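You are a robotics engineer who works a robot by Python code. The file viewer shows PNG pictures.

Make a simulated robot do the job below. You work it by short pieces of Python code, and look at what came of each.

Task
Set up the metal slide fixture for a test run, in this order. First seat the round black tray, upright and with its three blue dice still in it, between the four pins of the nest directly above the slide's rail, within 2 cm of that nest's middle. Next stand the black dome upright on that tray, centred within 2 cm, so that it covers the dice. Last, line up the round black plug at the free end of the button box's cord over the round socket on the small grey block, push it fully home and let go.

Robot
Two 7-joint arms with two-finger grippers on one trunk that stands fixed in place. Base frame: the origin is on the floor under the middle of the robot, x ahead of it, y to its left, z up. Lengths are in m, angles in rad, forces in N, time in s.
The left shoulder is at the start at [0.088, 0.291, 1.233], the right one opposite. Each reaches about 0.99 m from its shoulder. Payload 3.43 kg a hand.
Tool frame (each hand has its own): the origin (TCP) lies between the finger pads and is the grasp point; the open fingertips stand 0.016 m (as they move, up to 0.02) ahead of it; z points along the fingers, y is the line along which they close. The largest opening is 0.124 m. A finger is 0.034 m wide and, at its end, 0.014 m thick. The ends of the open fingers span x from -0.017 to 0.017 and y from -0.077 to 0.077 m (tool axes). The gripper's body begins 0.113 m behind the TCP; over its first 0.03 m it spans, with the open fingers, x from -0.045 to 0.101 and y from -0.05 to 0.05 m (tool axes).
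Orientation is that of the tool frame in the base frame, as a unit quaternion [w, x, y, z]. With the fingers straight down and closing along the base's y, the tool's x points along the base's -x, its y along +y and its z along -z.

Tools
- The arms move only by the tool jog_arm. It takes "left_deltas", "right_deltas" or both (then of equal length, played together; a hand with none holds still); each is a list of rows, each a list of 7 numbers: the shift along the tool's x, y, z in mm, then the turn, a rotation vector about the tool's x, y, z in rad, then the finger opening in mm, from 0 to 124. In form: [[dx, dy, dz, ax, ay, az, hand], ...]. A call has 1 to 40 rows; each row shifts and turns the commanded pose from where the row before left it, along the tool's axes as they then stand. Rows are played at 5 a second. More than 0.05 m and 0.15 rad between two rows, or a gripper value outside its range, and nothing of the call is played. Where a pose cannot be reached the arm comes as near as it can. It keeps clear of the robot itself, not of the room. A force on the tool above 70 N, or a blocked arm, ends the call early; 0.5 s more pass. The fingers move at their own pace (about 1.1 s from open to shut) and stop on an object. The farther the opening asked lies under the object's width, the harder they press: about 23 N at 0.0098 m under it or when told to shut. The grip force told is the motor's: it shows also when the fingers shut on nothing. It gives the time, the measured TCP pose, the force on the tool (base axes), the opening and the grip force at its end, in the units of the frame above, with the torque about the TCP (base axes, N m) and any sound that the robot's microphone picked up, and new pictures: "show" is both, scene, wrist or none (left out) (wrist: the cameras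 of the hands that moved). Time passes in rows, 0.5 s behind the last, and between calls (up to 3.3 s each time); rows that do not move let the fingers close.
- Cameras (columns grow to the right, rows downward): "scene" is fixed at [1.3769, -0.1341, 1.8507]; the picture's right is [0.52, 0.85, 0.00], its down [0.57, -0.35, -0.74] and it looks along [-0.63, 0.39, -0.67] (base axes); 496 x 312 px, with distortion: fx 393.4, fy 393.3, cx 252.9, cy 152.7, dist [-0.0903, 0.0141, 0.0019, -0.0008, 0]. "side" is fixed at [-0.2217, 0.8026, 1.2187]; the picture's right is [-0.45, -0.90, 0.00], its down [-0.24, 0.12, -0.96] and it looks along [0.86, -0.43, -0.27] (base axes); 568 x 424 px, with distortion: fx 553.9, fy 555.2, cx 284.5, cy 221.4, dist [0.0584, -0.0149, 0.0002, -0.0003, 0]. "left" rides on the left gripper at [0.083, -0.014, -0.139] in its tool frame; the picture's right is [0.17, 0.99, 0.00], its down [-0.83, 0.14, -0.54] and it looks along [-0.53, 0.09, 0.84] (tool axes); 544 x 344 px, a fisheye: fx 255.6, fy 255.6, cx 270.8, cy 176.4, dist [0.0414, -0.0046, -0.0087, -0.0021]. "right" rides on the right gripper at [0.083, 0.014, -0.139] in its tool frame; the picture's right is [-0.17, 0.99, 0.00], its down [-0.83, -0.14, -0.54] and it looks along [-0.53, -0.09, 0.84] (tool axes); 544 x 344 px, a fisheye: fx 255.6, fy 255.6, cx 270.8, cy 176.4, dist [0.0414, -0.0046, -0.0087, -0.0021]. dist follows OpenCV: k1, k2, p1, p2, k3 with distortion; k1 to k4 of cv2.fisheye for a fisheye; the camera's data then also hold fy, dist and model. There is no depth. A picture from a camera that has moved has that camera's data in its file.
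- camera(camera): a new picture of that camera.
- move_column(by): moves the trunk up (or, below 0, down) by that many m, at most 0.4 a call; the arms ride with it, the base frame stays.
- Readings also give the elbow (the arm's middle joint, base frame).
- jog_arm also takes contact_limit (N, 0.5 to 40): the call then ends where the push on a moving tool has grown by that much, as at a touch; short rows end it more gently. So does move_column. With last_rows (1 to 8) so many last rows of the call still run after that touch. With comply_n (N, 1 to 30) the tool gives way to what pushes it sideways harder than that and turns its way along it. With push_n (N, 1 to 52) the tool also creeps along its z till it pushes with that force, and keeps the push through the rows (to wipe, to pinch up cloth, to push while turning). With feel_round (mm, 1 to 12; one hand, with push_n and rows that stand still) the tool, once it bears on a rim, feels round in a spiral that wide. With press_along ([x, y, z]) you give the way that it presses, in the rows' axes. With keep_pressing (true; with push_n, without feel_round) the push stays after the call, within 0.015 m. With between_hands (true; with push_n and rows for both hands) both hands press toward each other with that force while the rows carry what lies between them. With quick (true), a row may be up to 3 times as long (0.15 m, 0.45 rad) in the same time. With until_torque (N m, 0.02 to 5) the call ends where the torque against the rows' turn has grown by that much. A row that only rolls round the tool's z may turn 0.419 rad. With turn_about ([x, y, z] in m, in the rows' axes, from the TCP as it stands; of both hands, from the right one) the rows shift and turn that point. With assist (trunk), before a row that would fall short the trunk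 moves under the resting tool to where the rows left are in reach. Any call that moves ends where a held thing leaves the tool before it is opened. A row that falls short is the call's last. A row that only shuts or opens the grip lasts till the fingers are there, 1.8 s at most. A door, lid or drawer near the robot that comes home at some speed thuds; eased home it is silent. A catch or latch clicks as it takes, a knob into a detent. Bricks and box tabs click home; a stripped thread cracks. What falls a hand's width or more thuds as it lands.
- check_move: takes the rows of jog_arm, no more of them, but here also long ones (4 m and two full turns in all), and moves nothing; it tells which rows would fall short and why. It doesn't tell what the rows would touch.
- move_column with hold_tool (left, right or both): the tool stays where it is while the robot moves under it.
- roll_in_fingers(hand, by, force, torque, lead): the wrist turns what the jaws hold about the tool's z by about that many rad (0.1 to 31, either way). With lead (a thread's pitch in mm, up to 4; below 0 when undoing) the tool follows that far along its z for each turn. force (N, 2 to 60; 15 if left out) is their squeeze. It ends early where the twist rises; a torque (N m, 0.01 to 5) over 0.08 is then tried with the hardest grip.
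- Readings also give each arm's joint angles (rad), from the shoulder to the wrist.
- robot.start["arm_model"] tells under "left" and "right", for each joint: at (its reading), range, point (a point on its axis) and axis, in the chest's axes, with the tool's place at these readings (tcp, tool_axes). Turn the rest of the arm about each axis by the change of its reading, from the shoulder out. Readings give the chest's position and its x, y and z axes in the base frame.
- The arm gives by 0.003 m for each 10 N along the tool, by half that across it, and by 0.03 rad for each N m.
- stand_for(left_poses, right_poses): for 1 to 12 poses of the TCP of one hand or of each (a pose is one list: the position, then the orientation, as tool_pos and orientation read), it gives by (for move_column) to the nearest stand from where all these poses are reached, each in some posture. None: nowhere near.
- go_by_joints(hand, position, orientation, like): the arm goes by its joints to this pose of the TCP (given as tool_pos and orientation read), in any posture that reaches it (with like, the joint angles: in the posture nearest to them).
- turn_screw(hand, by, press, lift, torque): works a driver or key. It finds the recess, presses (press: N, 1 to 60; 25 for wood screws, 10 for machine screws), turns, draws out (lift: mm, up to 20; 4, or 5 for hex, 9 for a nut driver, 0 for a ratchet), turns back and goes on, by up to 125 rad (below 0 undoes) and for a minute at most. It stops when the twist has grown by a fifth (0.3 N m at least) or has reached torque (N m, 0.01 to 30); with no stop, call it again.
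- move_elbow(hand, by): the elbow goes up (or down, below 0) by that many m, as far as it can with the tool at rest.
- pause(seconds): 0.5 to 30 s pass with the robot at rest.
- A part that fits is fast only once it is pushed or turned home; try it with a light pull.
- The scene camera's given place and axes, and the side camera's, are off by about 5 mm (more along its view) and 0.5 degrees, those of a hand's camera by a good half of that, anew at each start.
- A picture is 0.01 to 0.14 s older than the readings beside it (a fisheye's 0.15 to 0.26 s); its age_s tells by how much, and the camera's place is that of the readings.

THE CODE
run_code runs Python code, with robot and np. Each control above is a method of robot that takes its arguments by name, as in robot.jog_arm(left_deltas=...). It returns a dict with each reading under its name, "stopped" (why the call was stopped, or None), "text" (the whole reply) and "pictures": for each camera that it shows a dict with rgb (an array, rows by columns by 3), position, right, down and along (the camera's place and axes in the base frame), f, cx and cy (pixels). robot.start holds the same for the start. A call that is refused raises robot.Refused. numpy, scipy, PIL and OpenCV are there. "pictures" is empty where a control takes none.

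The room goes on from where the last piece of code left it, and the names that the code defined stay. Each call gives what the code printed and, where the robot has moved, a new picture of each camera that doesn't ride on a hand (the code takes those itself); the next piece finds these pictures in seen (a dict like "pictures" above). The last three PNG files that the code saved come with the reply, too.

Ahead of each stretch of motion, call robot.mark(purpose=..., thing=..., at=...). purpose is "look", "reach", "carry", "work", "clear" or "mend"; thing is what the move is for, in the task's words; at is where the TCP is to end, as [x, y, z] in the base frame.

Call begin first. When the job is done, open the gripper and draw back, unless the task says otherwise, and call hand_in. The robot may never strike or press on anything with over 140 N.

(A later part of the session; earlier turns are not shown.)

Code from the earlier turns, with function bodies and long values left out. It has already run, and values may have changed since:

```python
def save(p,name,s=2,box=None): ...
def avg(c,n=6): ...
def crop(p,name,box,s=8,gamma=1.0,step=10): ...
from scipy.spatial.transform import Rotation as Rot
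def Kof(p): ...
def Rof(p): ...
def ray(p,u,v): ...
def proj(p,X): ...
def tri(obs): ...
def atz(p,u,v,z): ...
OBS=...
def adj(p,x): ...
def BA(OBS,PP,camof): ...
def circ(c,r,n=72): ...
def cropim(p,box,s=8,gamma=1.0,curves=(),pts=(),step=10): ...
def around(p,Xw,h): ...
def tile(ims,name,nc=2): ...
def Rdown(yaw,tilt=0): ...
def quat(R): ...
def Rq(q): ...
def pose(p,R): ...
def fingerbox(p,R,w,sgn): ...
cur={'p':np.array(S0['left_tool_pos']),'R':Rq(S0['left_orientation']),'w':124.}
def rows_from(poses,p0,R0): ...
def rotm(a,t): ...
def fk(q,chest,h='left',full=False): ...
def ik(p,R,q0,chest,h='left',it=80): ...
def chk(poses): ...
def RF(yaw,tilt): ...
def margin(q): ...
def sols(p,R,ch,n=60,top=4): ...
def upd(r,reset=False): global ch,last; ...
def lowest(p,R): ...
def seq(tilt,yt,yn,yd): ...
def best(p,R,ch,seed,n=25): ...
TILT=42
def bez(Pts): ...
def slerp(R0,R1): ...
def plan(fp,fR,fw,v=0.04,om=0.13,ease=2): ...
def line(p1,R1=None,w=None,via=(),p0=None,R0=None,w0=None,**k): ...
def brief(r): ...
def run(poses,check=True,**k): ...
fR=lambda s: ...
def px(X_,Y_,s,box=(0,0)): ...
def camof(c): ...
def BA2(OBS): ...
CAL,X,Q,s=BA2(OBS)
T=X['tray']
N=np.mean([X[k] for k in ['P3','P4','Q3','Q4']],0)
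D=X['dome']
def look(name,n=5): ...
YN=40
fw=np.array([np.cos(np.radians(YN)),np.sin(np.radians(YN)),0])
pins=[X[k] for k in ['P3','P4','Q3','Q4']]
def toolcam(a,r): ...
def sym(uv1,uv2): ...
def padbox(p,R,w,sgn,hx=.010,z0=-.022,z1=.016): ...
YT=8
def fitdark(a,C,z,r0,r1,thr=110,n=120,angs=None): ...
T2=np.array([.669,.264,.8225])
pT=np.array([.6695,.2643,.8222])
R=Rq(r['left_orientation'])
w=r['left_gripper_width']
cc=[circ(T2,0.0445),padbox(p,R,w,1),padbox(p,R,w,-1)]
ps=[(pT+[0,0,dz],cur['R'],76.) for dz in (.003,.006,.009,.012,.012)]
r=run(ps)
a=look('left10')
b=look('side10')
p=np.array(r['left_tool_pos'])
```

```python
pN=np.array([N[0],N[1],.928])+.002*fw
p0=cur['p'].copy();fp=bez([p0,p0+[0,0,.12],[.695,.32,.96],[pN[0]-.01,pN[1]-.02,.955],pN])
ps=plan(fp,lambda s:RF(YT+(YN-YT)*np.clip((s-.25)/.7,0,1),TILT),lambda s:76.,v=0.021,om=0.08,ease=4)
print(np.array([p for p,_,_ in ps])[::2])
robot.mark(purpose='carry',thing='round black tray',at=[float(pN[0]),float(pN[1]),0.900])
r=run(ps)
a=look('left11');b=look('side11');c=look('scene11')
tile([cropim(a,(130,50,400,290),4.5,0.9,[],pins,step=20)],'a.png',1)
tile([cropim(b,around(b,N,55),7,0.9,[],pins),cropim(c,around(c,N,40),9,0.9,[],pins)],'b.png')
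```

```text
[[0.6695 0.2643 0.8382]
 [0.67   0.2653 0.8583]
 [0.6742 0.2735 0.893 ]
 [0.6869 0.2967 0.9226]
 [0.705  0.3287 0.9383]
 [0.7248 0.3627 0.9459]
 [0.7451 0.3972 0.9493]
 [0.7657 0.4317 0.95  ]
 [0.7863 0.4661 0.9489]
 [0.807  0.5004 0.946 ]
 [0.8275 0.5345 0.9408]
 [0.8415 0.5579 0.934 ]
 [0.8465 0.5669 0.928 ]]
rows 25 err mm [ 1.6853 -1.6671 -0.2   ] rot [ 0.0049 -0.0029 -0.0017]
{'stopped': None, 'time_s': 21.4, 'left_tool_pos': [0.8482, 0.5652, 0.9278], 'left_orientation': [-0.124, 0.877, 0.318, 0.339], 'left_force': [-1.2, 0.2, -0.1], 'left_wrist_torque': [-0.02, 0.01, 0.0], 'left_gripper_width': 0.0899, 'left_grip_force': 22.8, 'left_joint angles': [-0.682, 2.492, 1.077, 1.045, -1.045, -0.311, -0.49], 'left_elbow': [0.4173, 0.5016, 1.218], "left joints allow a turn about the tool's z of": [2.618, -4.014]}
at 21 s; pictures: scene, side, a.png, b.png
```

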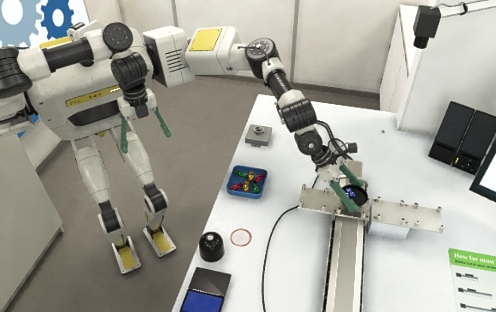

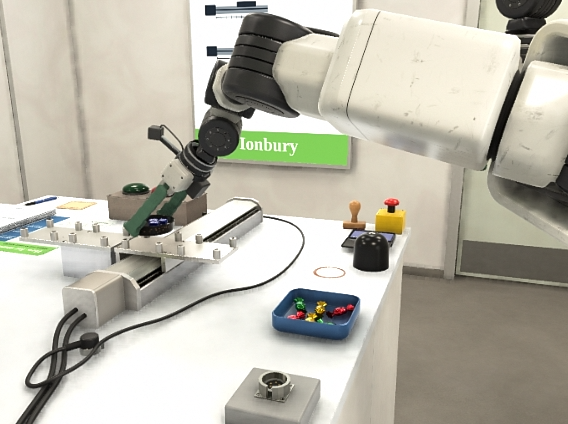

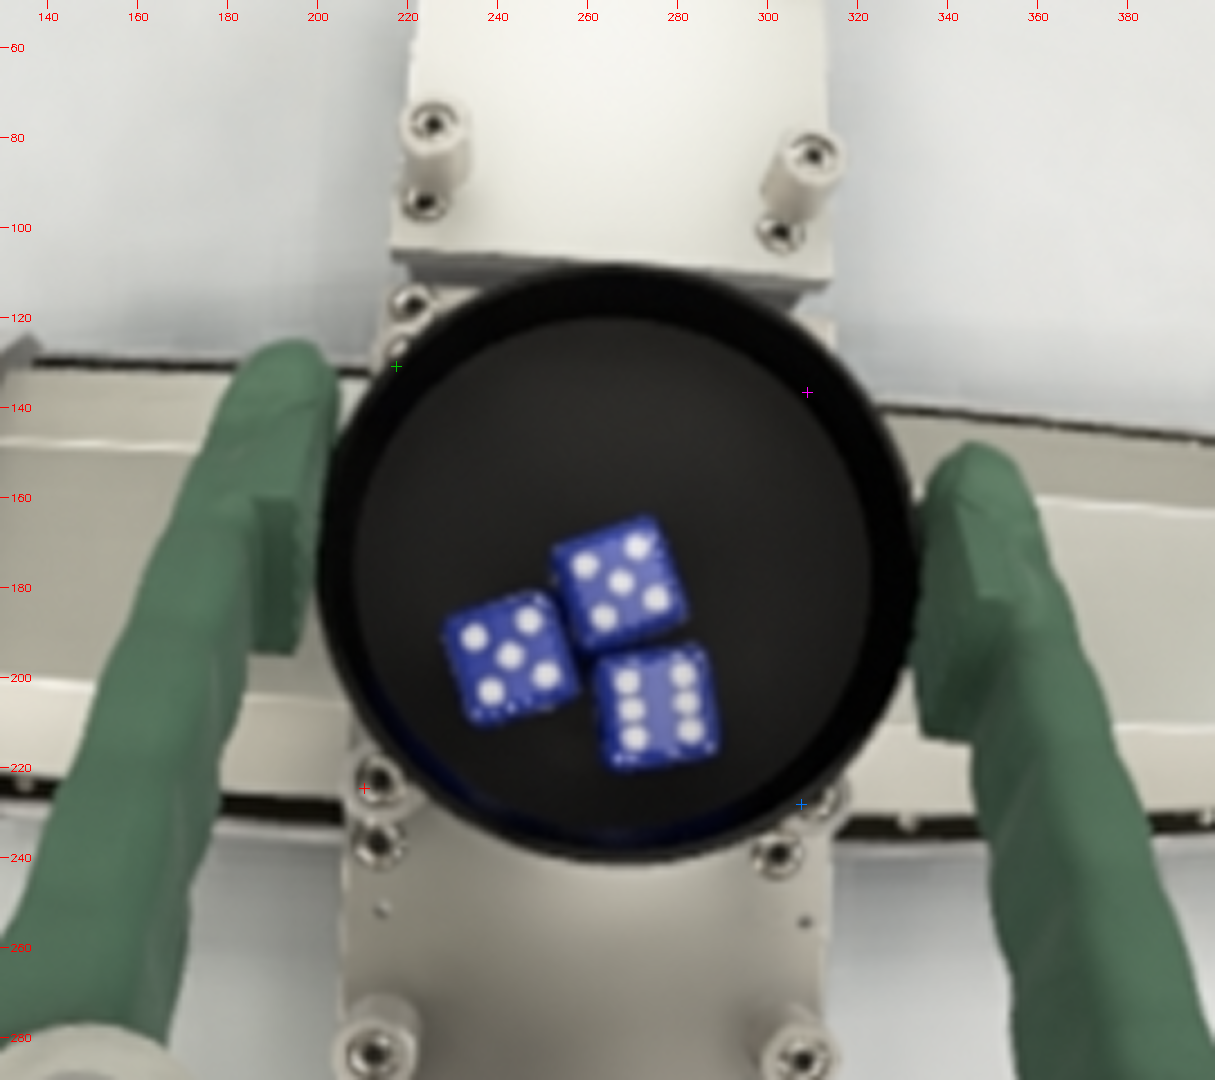

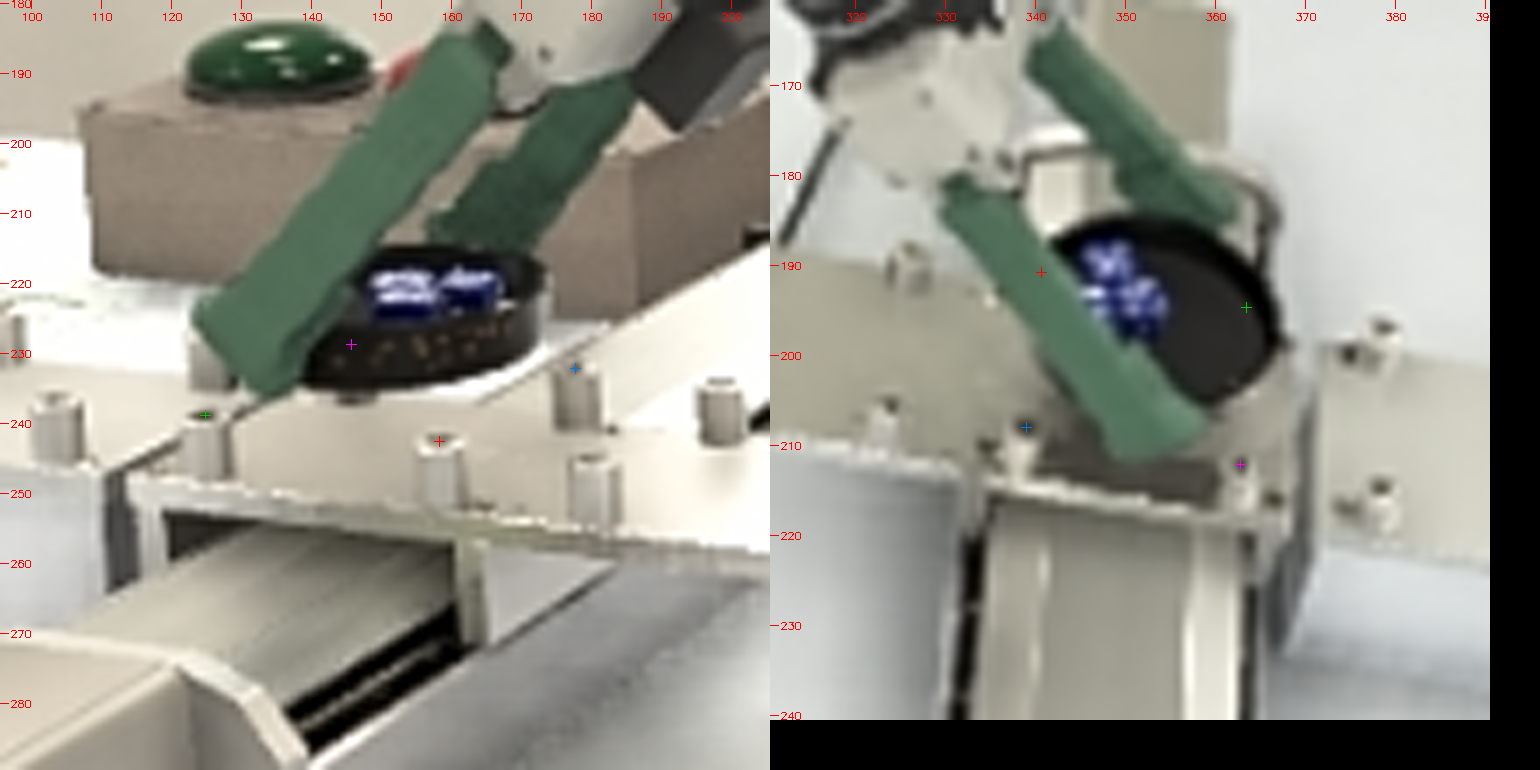

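```python
a=look('left12');c=look('scene12')
off=[]
for k,xy in dict(P5=(433,123),Q5=(814,156),P3=(380,779),P2=(374,1055),Q2=(802,1060)).items():
    OBS[k]['left11']=px(*xy,4.5,(130,50));d=atz(Q['left11'],*OBS[k]['left11'],X[k][2])-X[k];print(k,d);off.append(d)
zt=.8225+last['left_tool_pos'][2]-.8235
print('nest in hand cam',N+np.mean(off,0),'tray',fitdark(Q['left11'],N,zt,.037,.052))
print('N',N,'tray scene',fitdark(c,N,zt,.035,.058,angs=np.radians(np.r_[np.linspace(10,95,40),np.linspace(160,200,15)])))
print(np.abs(a['rgb']-Q['left11']['rgb']).mean())
```

```text
P5 [ 0.0028 -0.0001  0.    ]
Q5 [ 0.0029 -0.0006  0.    ]
P3 [ 0.0031 -0.0007  0.    ]
P2 [ 0.0022 -0.0012  0.    ]
Q2 [0.0014 0.0001 0.    ]
nest in hand cam [0.8475 0.5651 0.8949] tray (array([0.8464, 0.5639, 0.0455]), 94, np.float64(0.00024210739663052885))
N [0.845  0.5656 0.8949] tray scene (array([0.8459, 0.5655, 0.045 ]), 54, np.float64(0.0006986931502288782))
7.084976701436388
at 21 s; pictures: none, as the robot has not moved
```

```python
q=cur['p']+[.0003,.0006,0]
ps=[(np.array([q[0],q[1],z]),cur['R'],76.) for z in (.923,.918,.913,.908,.904,.9015,.8995,.898,.8965)]
r=run(ps,contact_limit=3)
a=look('left13');b=look('side13');c=look('scene13')
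tile([cropim(a,(130,50,400,290),4,0.9,[],pins,step=20)],'a.png',1)
tile([cropim(b,around(b,N,55),7,0.9),cropim(c,around(c,N,40),9,0.9)],'b.png')
```

```text
rows 9 err mm [ 0.8853 -0.3671  0.8   ] rot [ 0.0049 -0.0029 -0.0017]
{'stopped': "stopped in row 9 (left hand): the force on the tool changed by as much as was asked; the commanded pose now lies on the row's line, as far along as the tool got", 'time_s': 23.9, 'left_tool_pos': [0.8477, 0.5671, 0.8973], 'left_orientation': [-0.124, 0.877, 0.318, 0.339], 'left_force': [1.2, -0.6, -1.0], 'left_wrist_torque': [-0.01, -0.01, -0.02], 'left_gripper_width': 0.0897, 'left_grip_force': 22.5, 'left_joint angles': [-0.724, 2.492, 1.058, 1.047, -0.995, -0.321, -0.476], 'left_elbow': [0.422, 0.4995, 1.2038], "left joints allow a turn about the tool's z of": [2.618, -3.84], 'stopped in row 9 (left hand)': "the force on the tool changed by as much as was asked; the commanded pose now lies on the row's line, as far along as the tool got"}
at 24 s; pictures: scene, side, a.png, b.png
```

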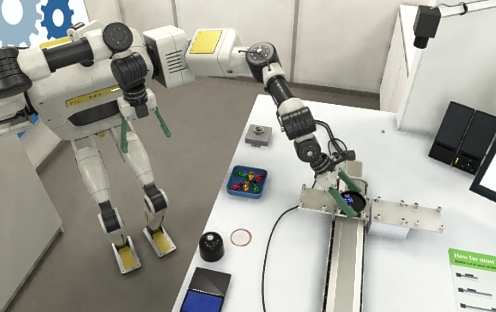

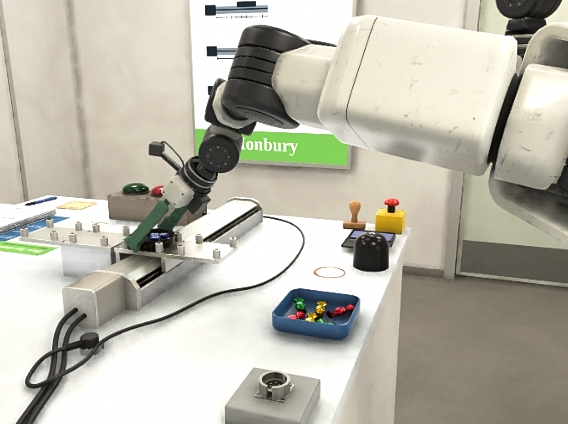

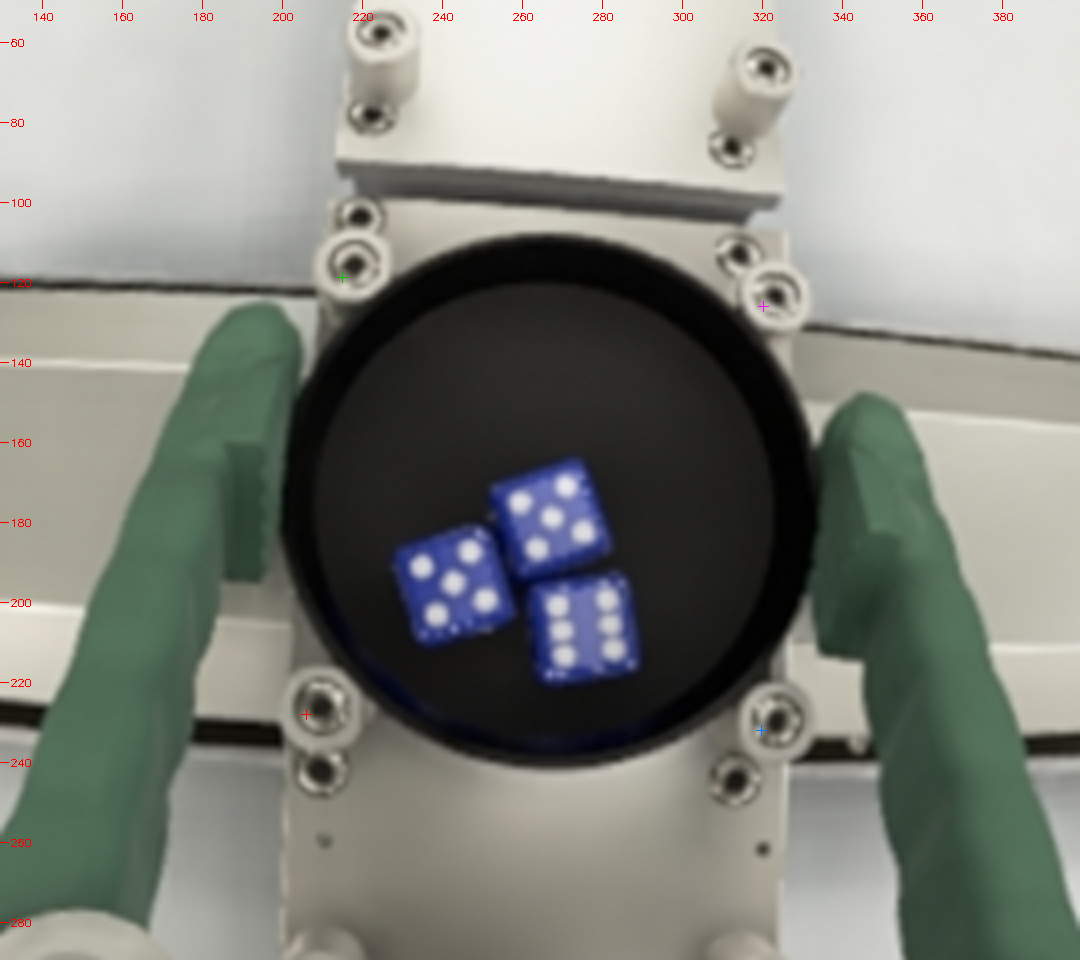

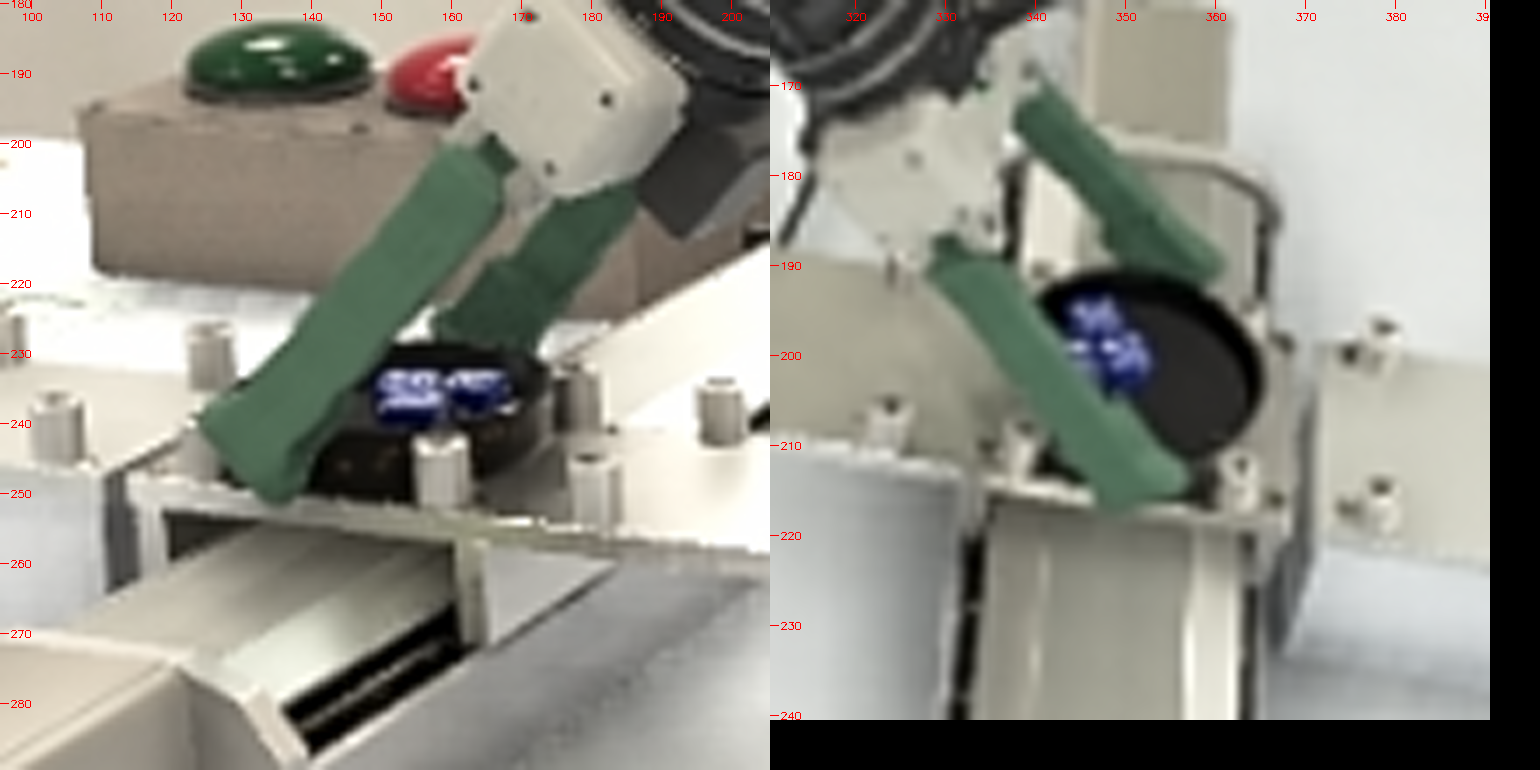

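```python
def run(poses,check=True,**k):
    rows=rows_from(poses,cur['p'],cur['R']);pp=[(cur['p'].copy(),cur['R'],cur['w'])]+list(poses)
    if check:
        t=robot.check_move(left_deltas=rows)['text']
        if 'every row' not in t: raise Exception(t)
    r=robot.jog_arm(left_deltas=rows,**k);upd(r)
    cur['p'],cur['R'],cur['w']=np.array(poses[-1][0],float),poses[-1][1],poses[-1][2]
    if r['stopped']:
        import re
        m=re.search(r'row (\d+)',r['stopped'])
        if m and "row's line" in r['stopped']:
            i=int(m.group(1));A,B=np.array(pp[i-1][0]),np.array(pp[i][0]);d=B-A
            t=(np.array(r['left_tool_pos'])-A)@d/max(d@d,1e-12);cur['p']=A+t*d;cur['R']=slerp(pp[i-1][1],pp[i][1])(np.clip(t,0,1));cur['w']=pp[i][2]
        else: upd(r,True)
    print('rows',len(rows),'err mm',(np.array(r['left_tool_pos'])-cur['p'])*1000,'rot',Rot.from_matrix(Rq(r['left_orientation'])@cur['R'].T).as_rotvec())
    brief(r);return r
cur['p']=np.array([q[0],q[1],.8973]);cur['R']=RF(YN,TILT)
robot.mark(purpose='clear',thing='round black tray',at=[float(q[0])-.01,float(q[1])-.02,0.95])
r=run([(cur['p'],cur['R'],106.)])
a=look('left14')
print(fitdark(a,N,.8965,.037,.052))
tile([cropim(a,(130,50,400,290),4,0.9,[],pins,step=20)],'a.png',1)
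YD=-35
p0=cur['p'].copy();pD=np.array([D[0]-.008,D[1]+.006,.905])
fp=bez([p0,p0+[0,0,.1],[.80,.50,.97],[.70,.16,.95],pD])
ps=plan(fp,lambda s:RF(YN+(YD-YN)*np.clip((s-.15)/.7,0,1),TILT),lambda s:106.,v=0.04,om=0.13,ease=2)
print(np.array([p for p,_,_ in ps]));print(chk(ps+[([D[0],D[1],.8435],RF(YD,TILT),106)]))
```

```text
rows 1 err mm [ 0.7853 -0.2671 -0.1   ] rot [ 0.0049 -0.0029 -0.0017]
{'stopped': None, 'time_s': 24.7, 'left_tool_pos': [0.8476, 0.5672, 0.8972], 'left_orientation': [-0.124, 0.877, 0.318, 0.339], 'left_force': [0.2, 0.6, 0.2], 'left_mean force': [-0.48, -0.09, 0.28], 'left_wrist_torque': [-0.03, 0.0, 0.0], 'left_gripper_width': 0.1057, 'left_grip_force': 0.0, 'left_joint angles': [-0.724, 2.492, 1.058, 1.049, -0.995, -0.321, -0.476], 'left_elbow': [0.422, 0.4995, 1.2038], 'right_mean force': [0.04, 0.35, -0.16], "left joints allow a turn about the tool's z of": [2.618, -3.84]}
(array([0.8467, 0.5655, 0.0461]), 118, np.float64(0.00031670057224143094))
[[0.8465 0.5669 0.9105]
 [0.8427 0.5602 0.9355]
 [0.8351 0.5447 0.9516]
 [0.8262 0.5246 0.9597]
 [0.8151 0.4977 0.9641]
 [0.8023 0.4642 0.9653]
 [0.7888 0.427  0.9641]
 [0.776  0.3895 0.9614]
 [0.7638 0.352  0.9576]
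 [0.7521 0.3144 0.953 ]
 [0.741  0.2768 0.9476]
 [0.7305 0.2391 0.9413]
 [0.7209 0.2014 0.9337]
 [0.7127 0.164  0.9236]
 [0.7091 0.14   0.9134]
 [0.7095 0.13   0.905 ]]
every row is in reach
at 25 s; pictures: scene, side, a.png
```

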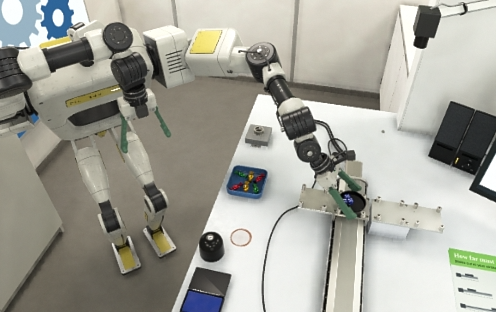

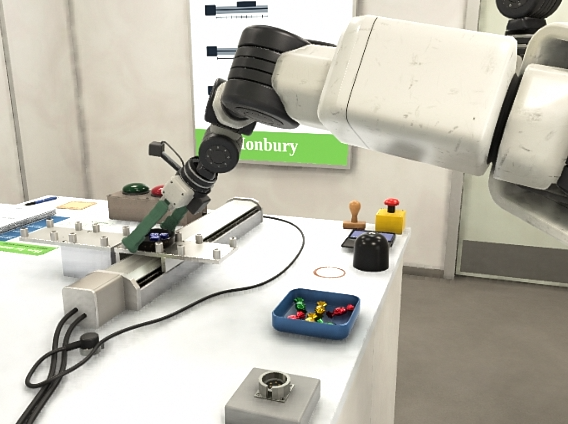

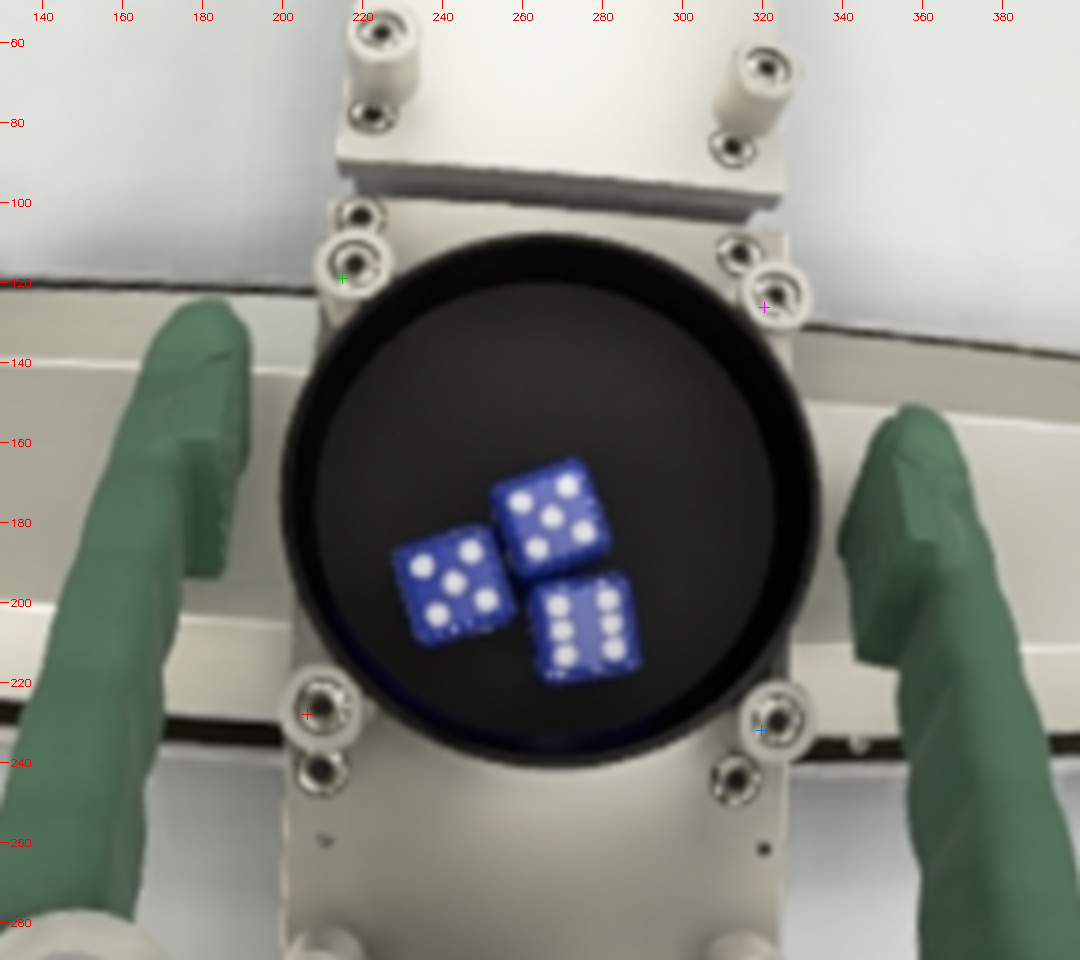

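```python
r14=last
pD=np.array([D[0]-.001,D[1]+.0007,.8445])
fp=bez([p0,p0+[0,0,.11],[.80,.48,.97],[.70,.14,.97],[pD[0]-.01,pD[1]-.005,.96],[pD[0]-.004,pD[1]+.003,.92],pD])
ps=plan(fp,lambda s:RF(YN+(YD-YN)*np.clip((s-.1)/.6,0,1),TILT),lambda s:106.,v=0.04,om=0.13,ease=3)
print(np.array([p for p,_,_ in ps]))
def domeclear(ps):
    m=1
    for (pa,Ra,w),(pb,Rb,_) in zip(ps[:-1],ps[1:]):
      for t in np.linspace(0,1,6):
        p=pa+(pb-pa)*t;R=slerp(Ra,Rb)(t)
        for x in(-.017,0,.017):
          for y in(-.067,-.053,.053,.067):
            for z in(.016,-.02):
                v=p+R@np.array([x,y,z])-[D[0],D[1],.842];v[2]=max(v[2],0);m=min(m,np.linalg.norm(v)-.039)
    return m
m=domeclear(ps);print(m);assert m>0.008
robot.mark(purpose='reach',thing='black dome',at=[float(v) for v in pD])
r=run(ps)
a=look('left15');b=look('side15');c=look('scene15')
p=np.array(r['left_tool_pos']);R=Rq(r['left_orientation']);w=r['left_gripper_width']
cc=[circ([D[0],D[1],.845],0.036),padbox(p,R,w,1),padbox(p,R,w,-1)]
print(fitdark(a,D,.847,.03,.045,thr=120))
tile([cropim(a,(130,70,400,290),3,0.7,cc,[D,p],step=20),cropim(c,around(c,D,40),8,0.7,cc)],'a.png')
tile([cropim(b,around(b,N,45),8,0.8),cropim(c,around(c,N,36),10,0.8)],'b.png')
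```

```text
[[0.8466 0.5671 0.9069]
 [0.845  0.5637 0.9257]
 [0.8387 0.5491 0.9472]
 [0.8285 0.5235 0.9604]
 [0.8156 0.4889 0.9676]
 [0.8029 0.4528 0.9707]
 [0.7906 0.4164 0.9717]
 [0.7787 0.3798 0.9713]
 [0.7671 0.3432 0.9699]
 [0.7559 0.3065 0.9676]
 [0.7451 0.2697 0.9644]
 [0.7348 0.233  0.9598]
 [0.7256 0.198  0.9534]
 [0.719  0.1701 0.9454]
 [0.7144 0.1476 0.9337]
 [0.7129 0.1279 0.9019]
 [0.7147 0.1255 0.8733]
 [0.7159 0.125  0.8541]
 [0.7165 0.1247 0.8445]]
0.013961970049216073
rows 19 err mm [ 1.2428  1.0315 -0.4   ] rot [-0.0006 -0.0072 -0.    ]
{'stopped': None, 'time_s': 28.9, 'left_tool_pos': [0.7177, 0.1257, 0.8441], 'left_orientation': [0.107, 0.889, -0.281, 0.345], 'left_force': [0.2, -0.7, 0.1], 'left_wrist_torque': [0.0, -0.02, 0.03], 'left_gripper_width': 0.1057, 'left_grip_force': 0.0, 'left_joint angles': [-0.775, 2.532, 1.129, 1.831, -0.571, -0.347, -1.082], 'left_elbow': [0.4341, 0.4892, 1.1884], "left joints allow a turn about the tool's z of": [1.92, -4.189]}
(array([0.7195, 0.1246, 0.0375]), 119, np.float64(0.00019500522258342895))
at 29 s; pictures: scene, side, a.png, b.png
```

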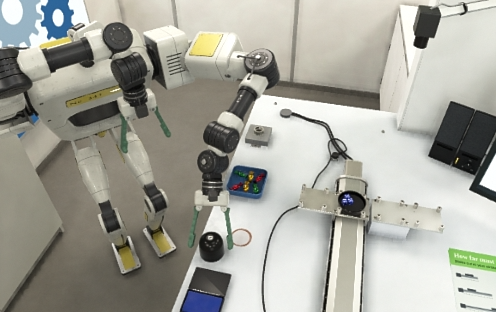

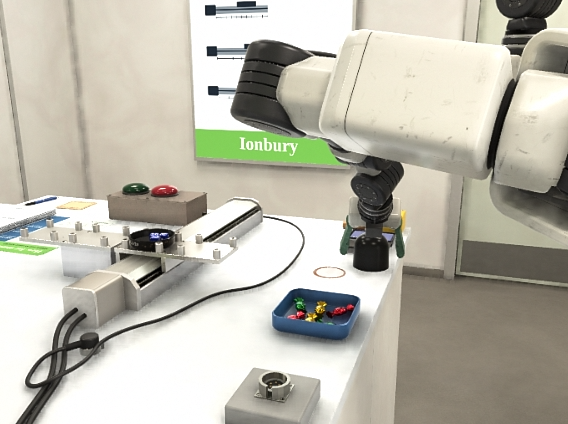

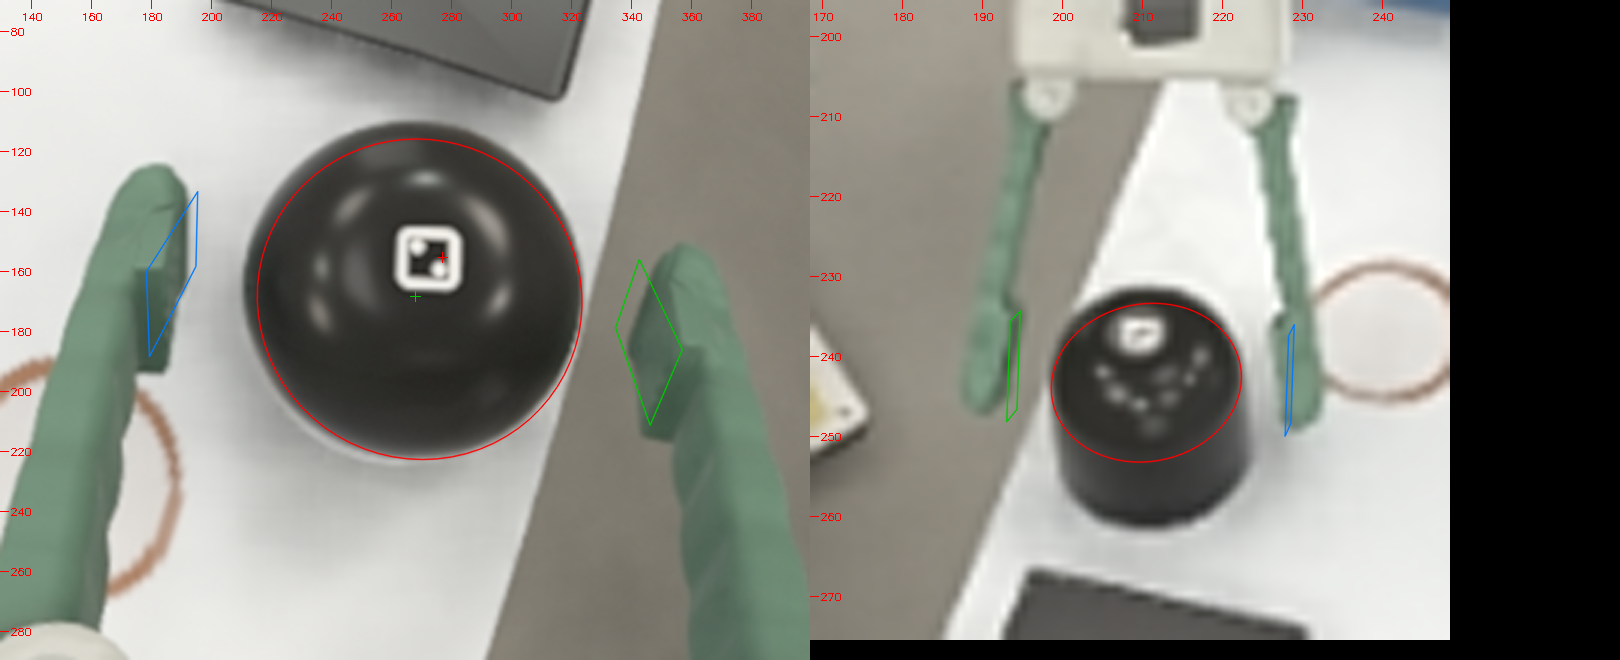

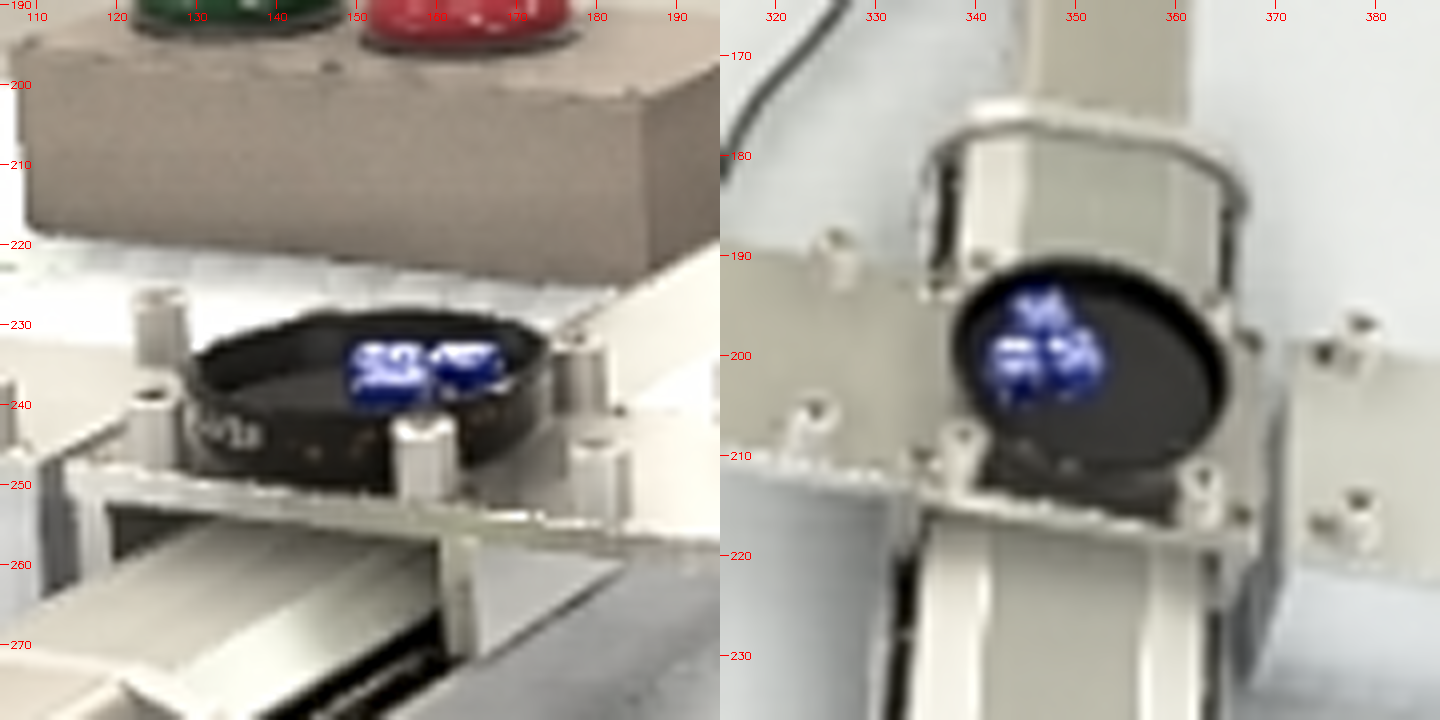

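```python
pG=cur['p']+[.0015,-.001,-.001]
r=run([(pG,cur['R'],60.)]*2)
a=look('left16');r16=r
print(fitdark(a,D,.847,.03,.045,thr=120))
if r['left_grip_force']>15 and .068<r['left_gripper_width']<.079:
    robot.mark(purpose='carry',thing='black dome',at=[.845,.565,.921])
    r=run([(pG+[0,0,dz],cur['R'],60.) for dz in (.003,.008,.012)])
    b=look('left17');c=look('side17');d=look('scene17')
    tile([cropim(a,(160,90,380,260),3,0.7,step=20),cropim(b,(160,90,380,260),3,0.7,step=20),cropim(c,around(c,D-[0,0,.03],40),7,0.7),cropim(d,around(d,D-[0,0,.03],35),8,0.7)],'a.png')
```

```text
rows 2 err mm [-1.2572 -0.9685  1.3   ] rot [ 0.0031 -0.0017  0.0006]
{'stopped': None, 'time_s': 29.8, 'left_tool_pos': [0.7167, 0.1227, 0.8448], 'left_orientation': [0.106, 0.89, -0.281, 0.342], 'left_force': [-0.2, -0.5, 0.3], 'left_wrist_torque': [-0.01, 0.03, 0.04], 'left_gripper_width': 0.0754, 'left_grip_force': 23.0, 'left_joint angles': [-0.773, 2.539, 1.127, 1.822, -0.572, -0.34, -1.079], 'left_elbow': [0.4353, 0.485, 1.1892], "left joints allow a turn about the tool's z of": [1.92, -4.189]}
(array([0.7186, 0.1222, 0.0383]), 90, np.float64(0.00017680149630330128))
rows 3 err mm [-0.1572  0.5315  0.5   ] rot [0.0039 0.0008 0.0009]
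{'stopped': None, 'time_s': 30.8, 'left_tool_pos': [0.7178, 0.1242, 0.856], 'left_orientation': [0.106, 0.891, -0.281, 0.341], 'left_force': [0.4, 0.3, -0.2], 'left_wrist_torque': [-0.01, 0.01, 0.01], 'left_gripper_width': 0.0754, 'left_grip_force': 23.1, 'left_joint angles': [-0.75, 2.538, 1.131, 1.829, -0.592, -0.328, -1.061], 'left_elbow': [0.4307, 0.4865, 1.1971], "left joints allow a turn about the tool's z of": [1.92, -4.189]}
at 31 s; pictures: scene, side, a.png
```

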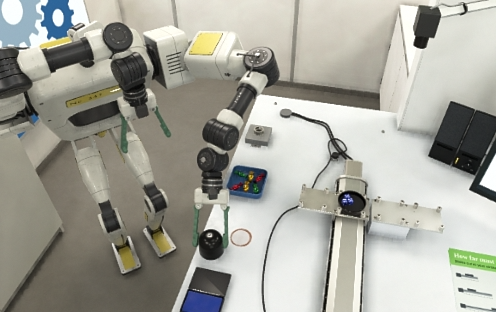

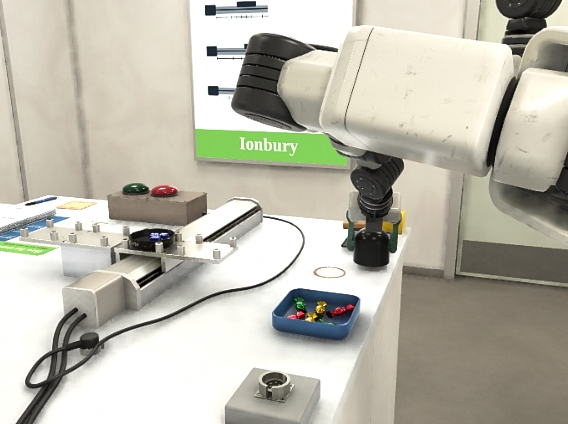

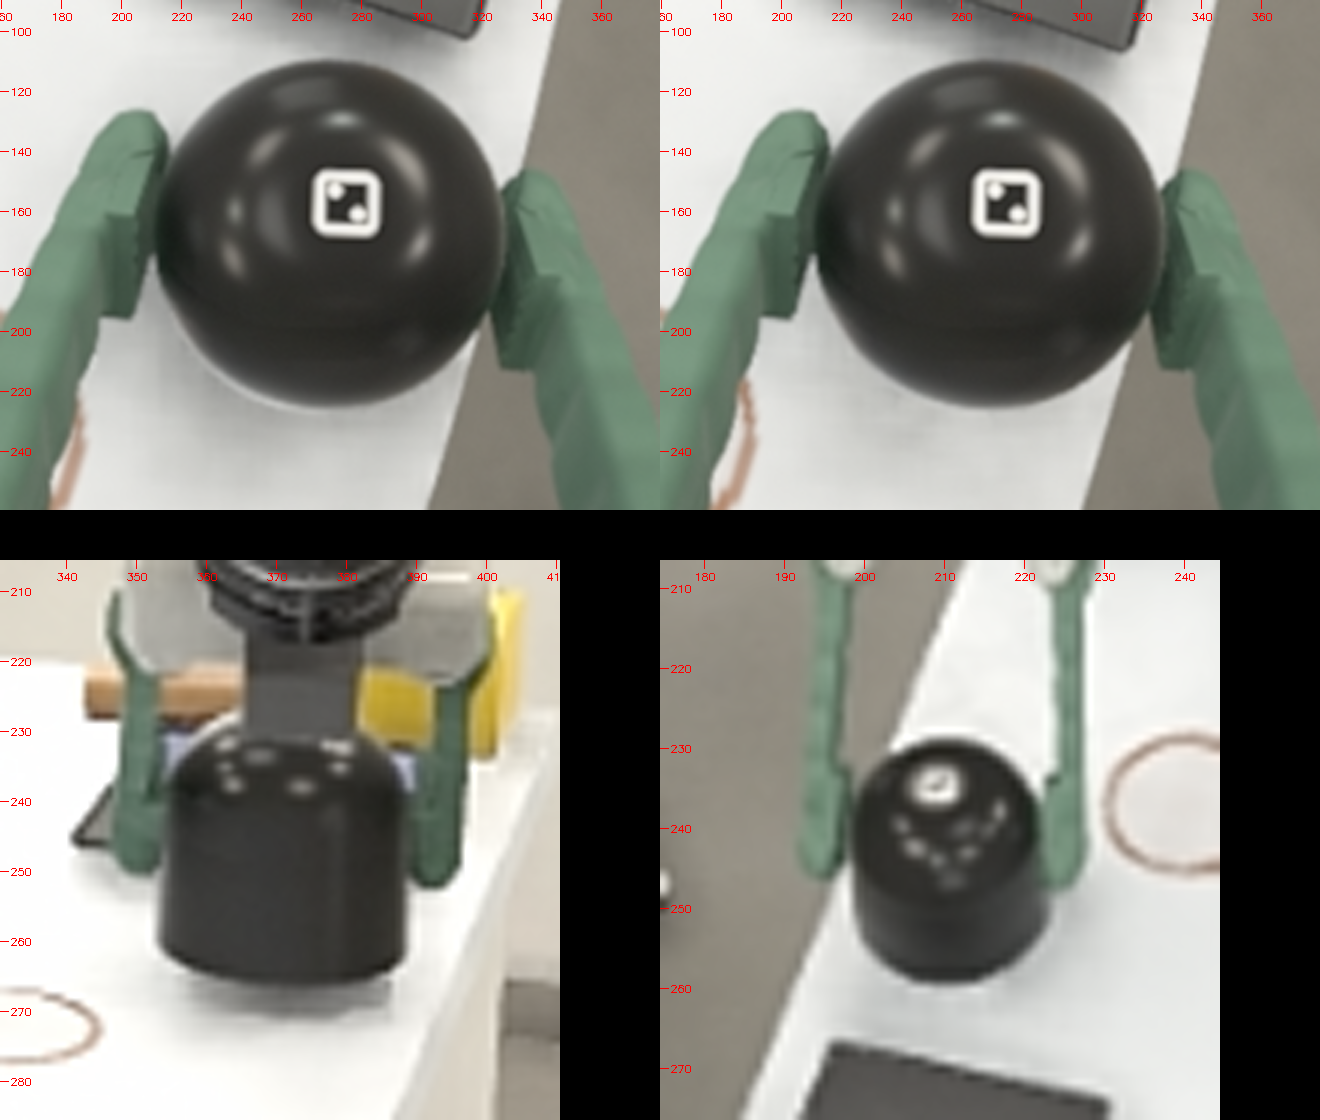

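```python
a=Q['left14'];TN=np.r_[fitdark(a,N,.8965,.037,.052)[0][:2],.8965]
cs=np.array([atz(a,*px(*xy,4,(130,50)),.8945)-TN for xy in [(391,550),(421,648),(540,686),(642,672)]]);print(cs,np.hypot(cs[:,0],cs[:,1]))
offD=np.r_[fitdark(Q['left17'],D,.847+.0112,.03,.045,thr=120)[0][:2]-np.array(last['left_tool_pos'][:2]),0]
offN=Rot.from_rotvec([0,0,np.radians(YN-YD)]).apply(offD);print(offD,offN)
tgt=TN-.001*fw
pH=np.r_[(tgt-offN)[:2]-[.0008,-.0003],.949];print(pH)
p0=cur['p'].copy();fp=bez([p0,p0+[0,0.01,.11],[.75,.3,.985],[pH[0]-.01,pH[1]-.02,.975],pH])
ps=plan(fp,lambda s:RF(YD+(YN-YD)*np.clip((s-.2)/.7,0,1),TILT),lambda s:60.,v=0.026,om=0.1,ease=4)
print(np.array([p for p,_,_ in ps])[::2])
robot.mark(purpose='carry',thing='black dome',at=[float(pH[0]),float(pH[1]),.922])
r=run(ps)
a=look('left18');b=look('side18');c=look('scene18')
tile([cropim(a,(130,50,400,290),4.5,0.7,[circ(TN,.0455)],pins,step=20)],'a.png',1)
tile([cropim(b,around(b,N+[0,0,.03],50),7,0.7),cropim(c,around(c,N+[0,0,.03],36),10,0.7)],'b.png')
```

```text
[[-0.0264  0.0111 -0.002 ]
 [-0.0334 -0.004  -0.002 ]
 [-0.0234 -0.0216 -0.002 ]
 [-0.0095 -0.0314 -0.002 ]] [0.0287 0.0337 0.0318 0.0328]
[ 0.0004 -0.0027  0.    ] [ 0.0027 -0.0003  0.    ]
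[0.8424 0.5654 0.949 ]
[[0.718  0.1243 0.8606]
 [0.719  0.1317 0.8852]
 [0.7249 0.1612 0.92  ]
 [0.735  0.2053 0.9432]
 [0.7471 0.2536 0.9569]
 [0.7602 0.3029 0.9649]
 [0.774  0.3524 0.9692]
 [0.7885 0.4019 0.9707]
 [0.8036 0.4513 0.9697]
 [0.8193 0.5004 0.966 ]
 [0.8329 0.5404 0.9595]
 [0.8408 0.5617 0.9521]]
rows 24 err mm [ 0.1571 -0.7285  0.8   ] rot [ 0.0043 -0.0011 -0.0015]
{'stopped': None, 'time_s': 35.8, 'left_tool_pos': [0.8426, 0.5647, 0.9498], 'left_orientation': [-0.124, 0.877, 0.318, 0.338], 'left_force': [-0.3, 0.9, -1.2], 'left_wrist_torque': [0.03, -0.01, 0.01], 'left_gripper_width': 0.0754, 'left_grip_force': 22.5, 'left_joint angles': [-0.63, 2.485, 1.052, 1.079, -1.073, -0.291, -0.473], 'left_elbow': [0.4133, 0.5062, 1.2325], "left joints allow a turn about the tool's z of": [2.618, -4.014]}
at 36 s; pictures: scene, side, a.png, b.png
```

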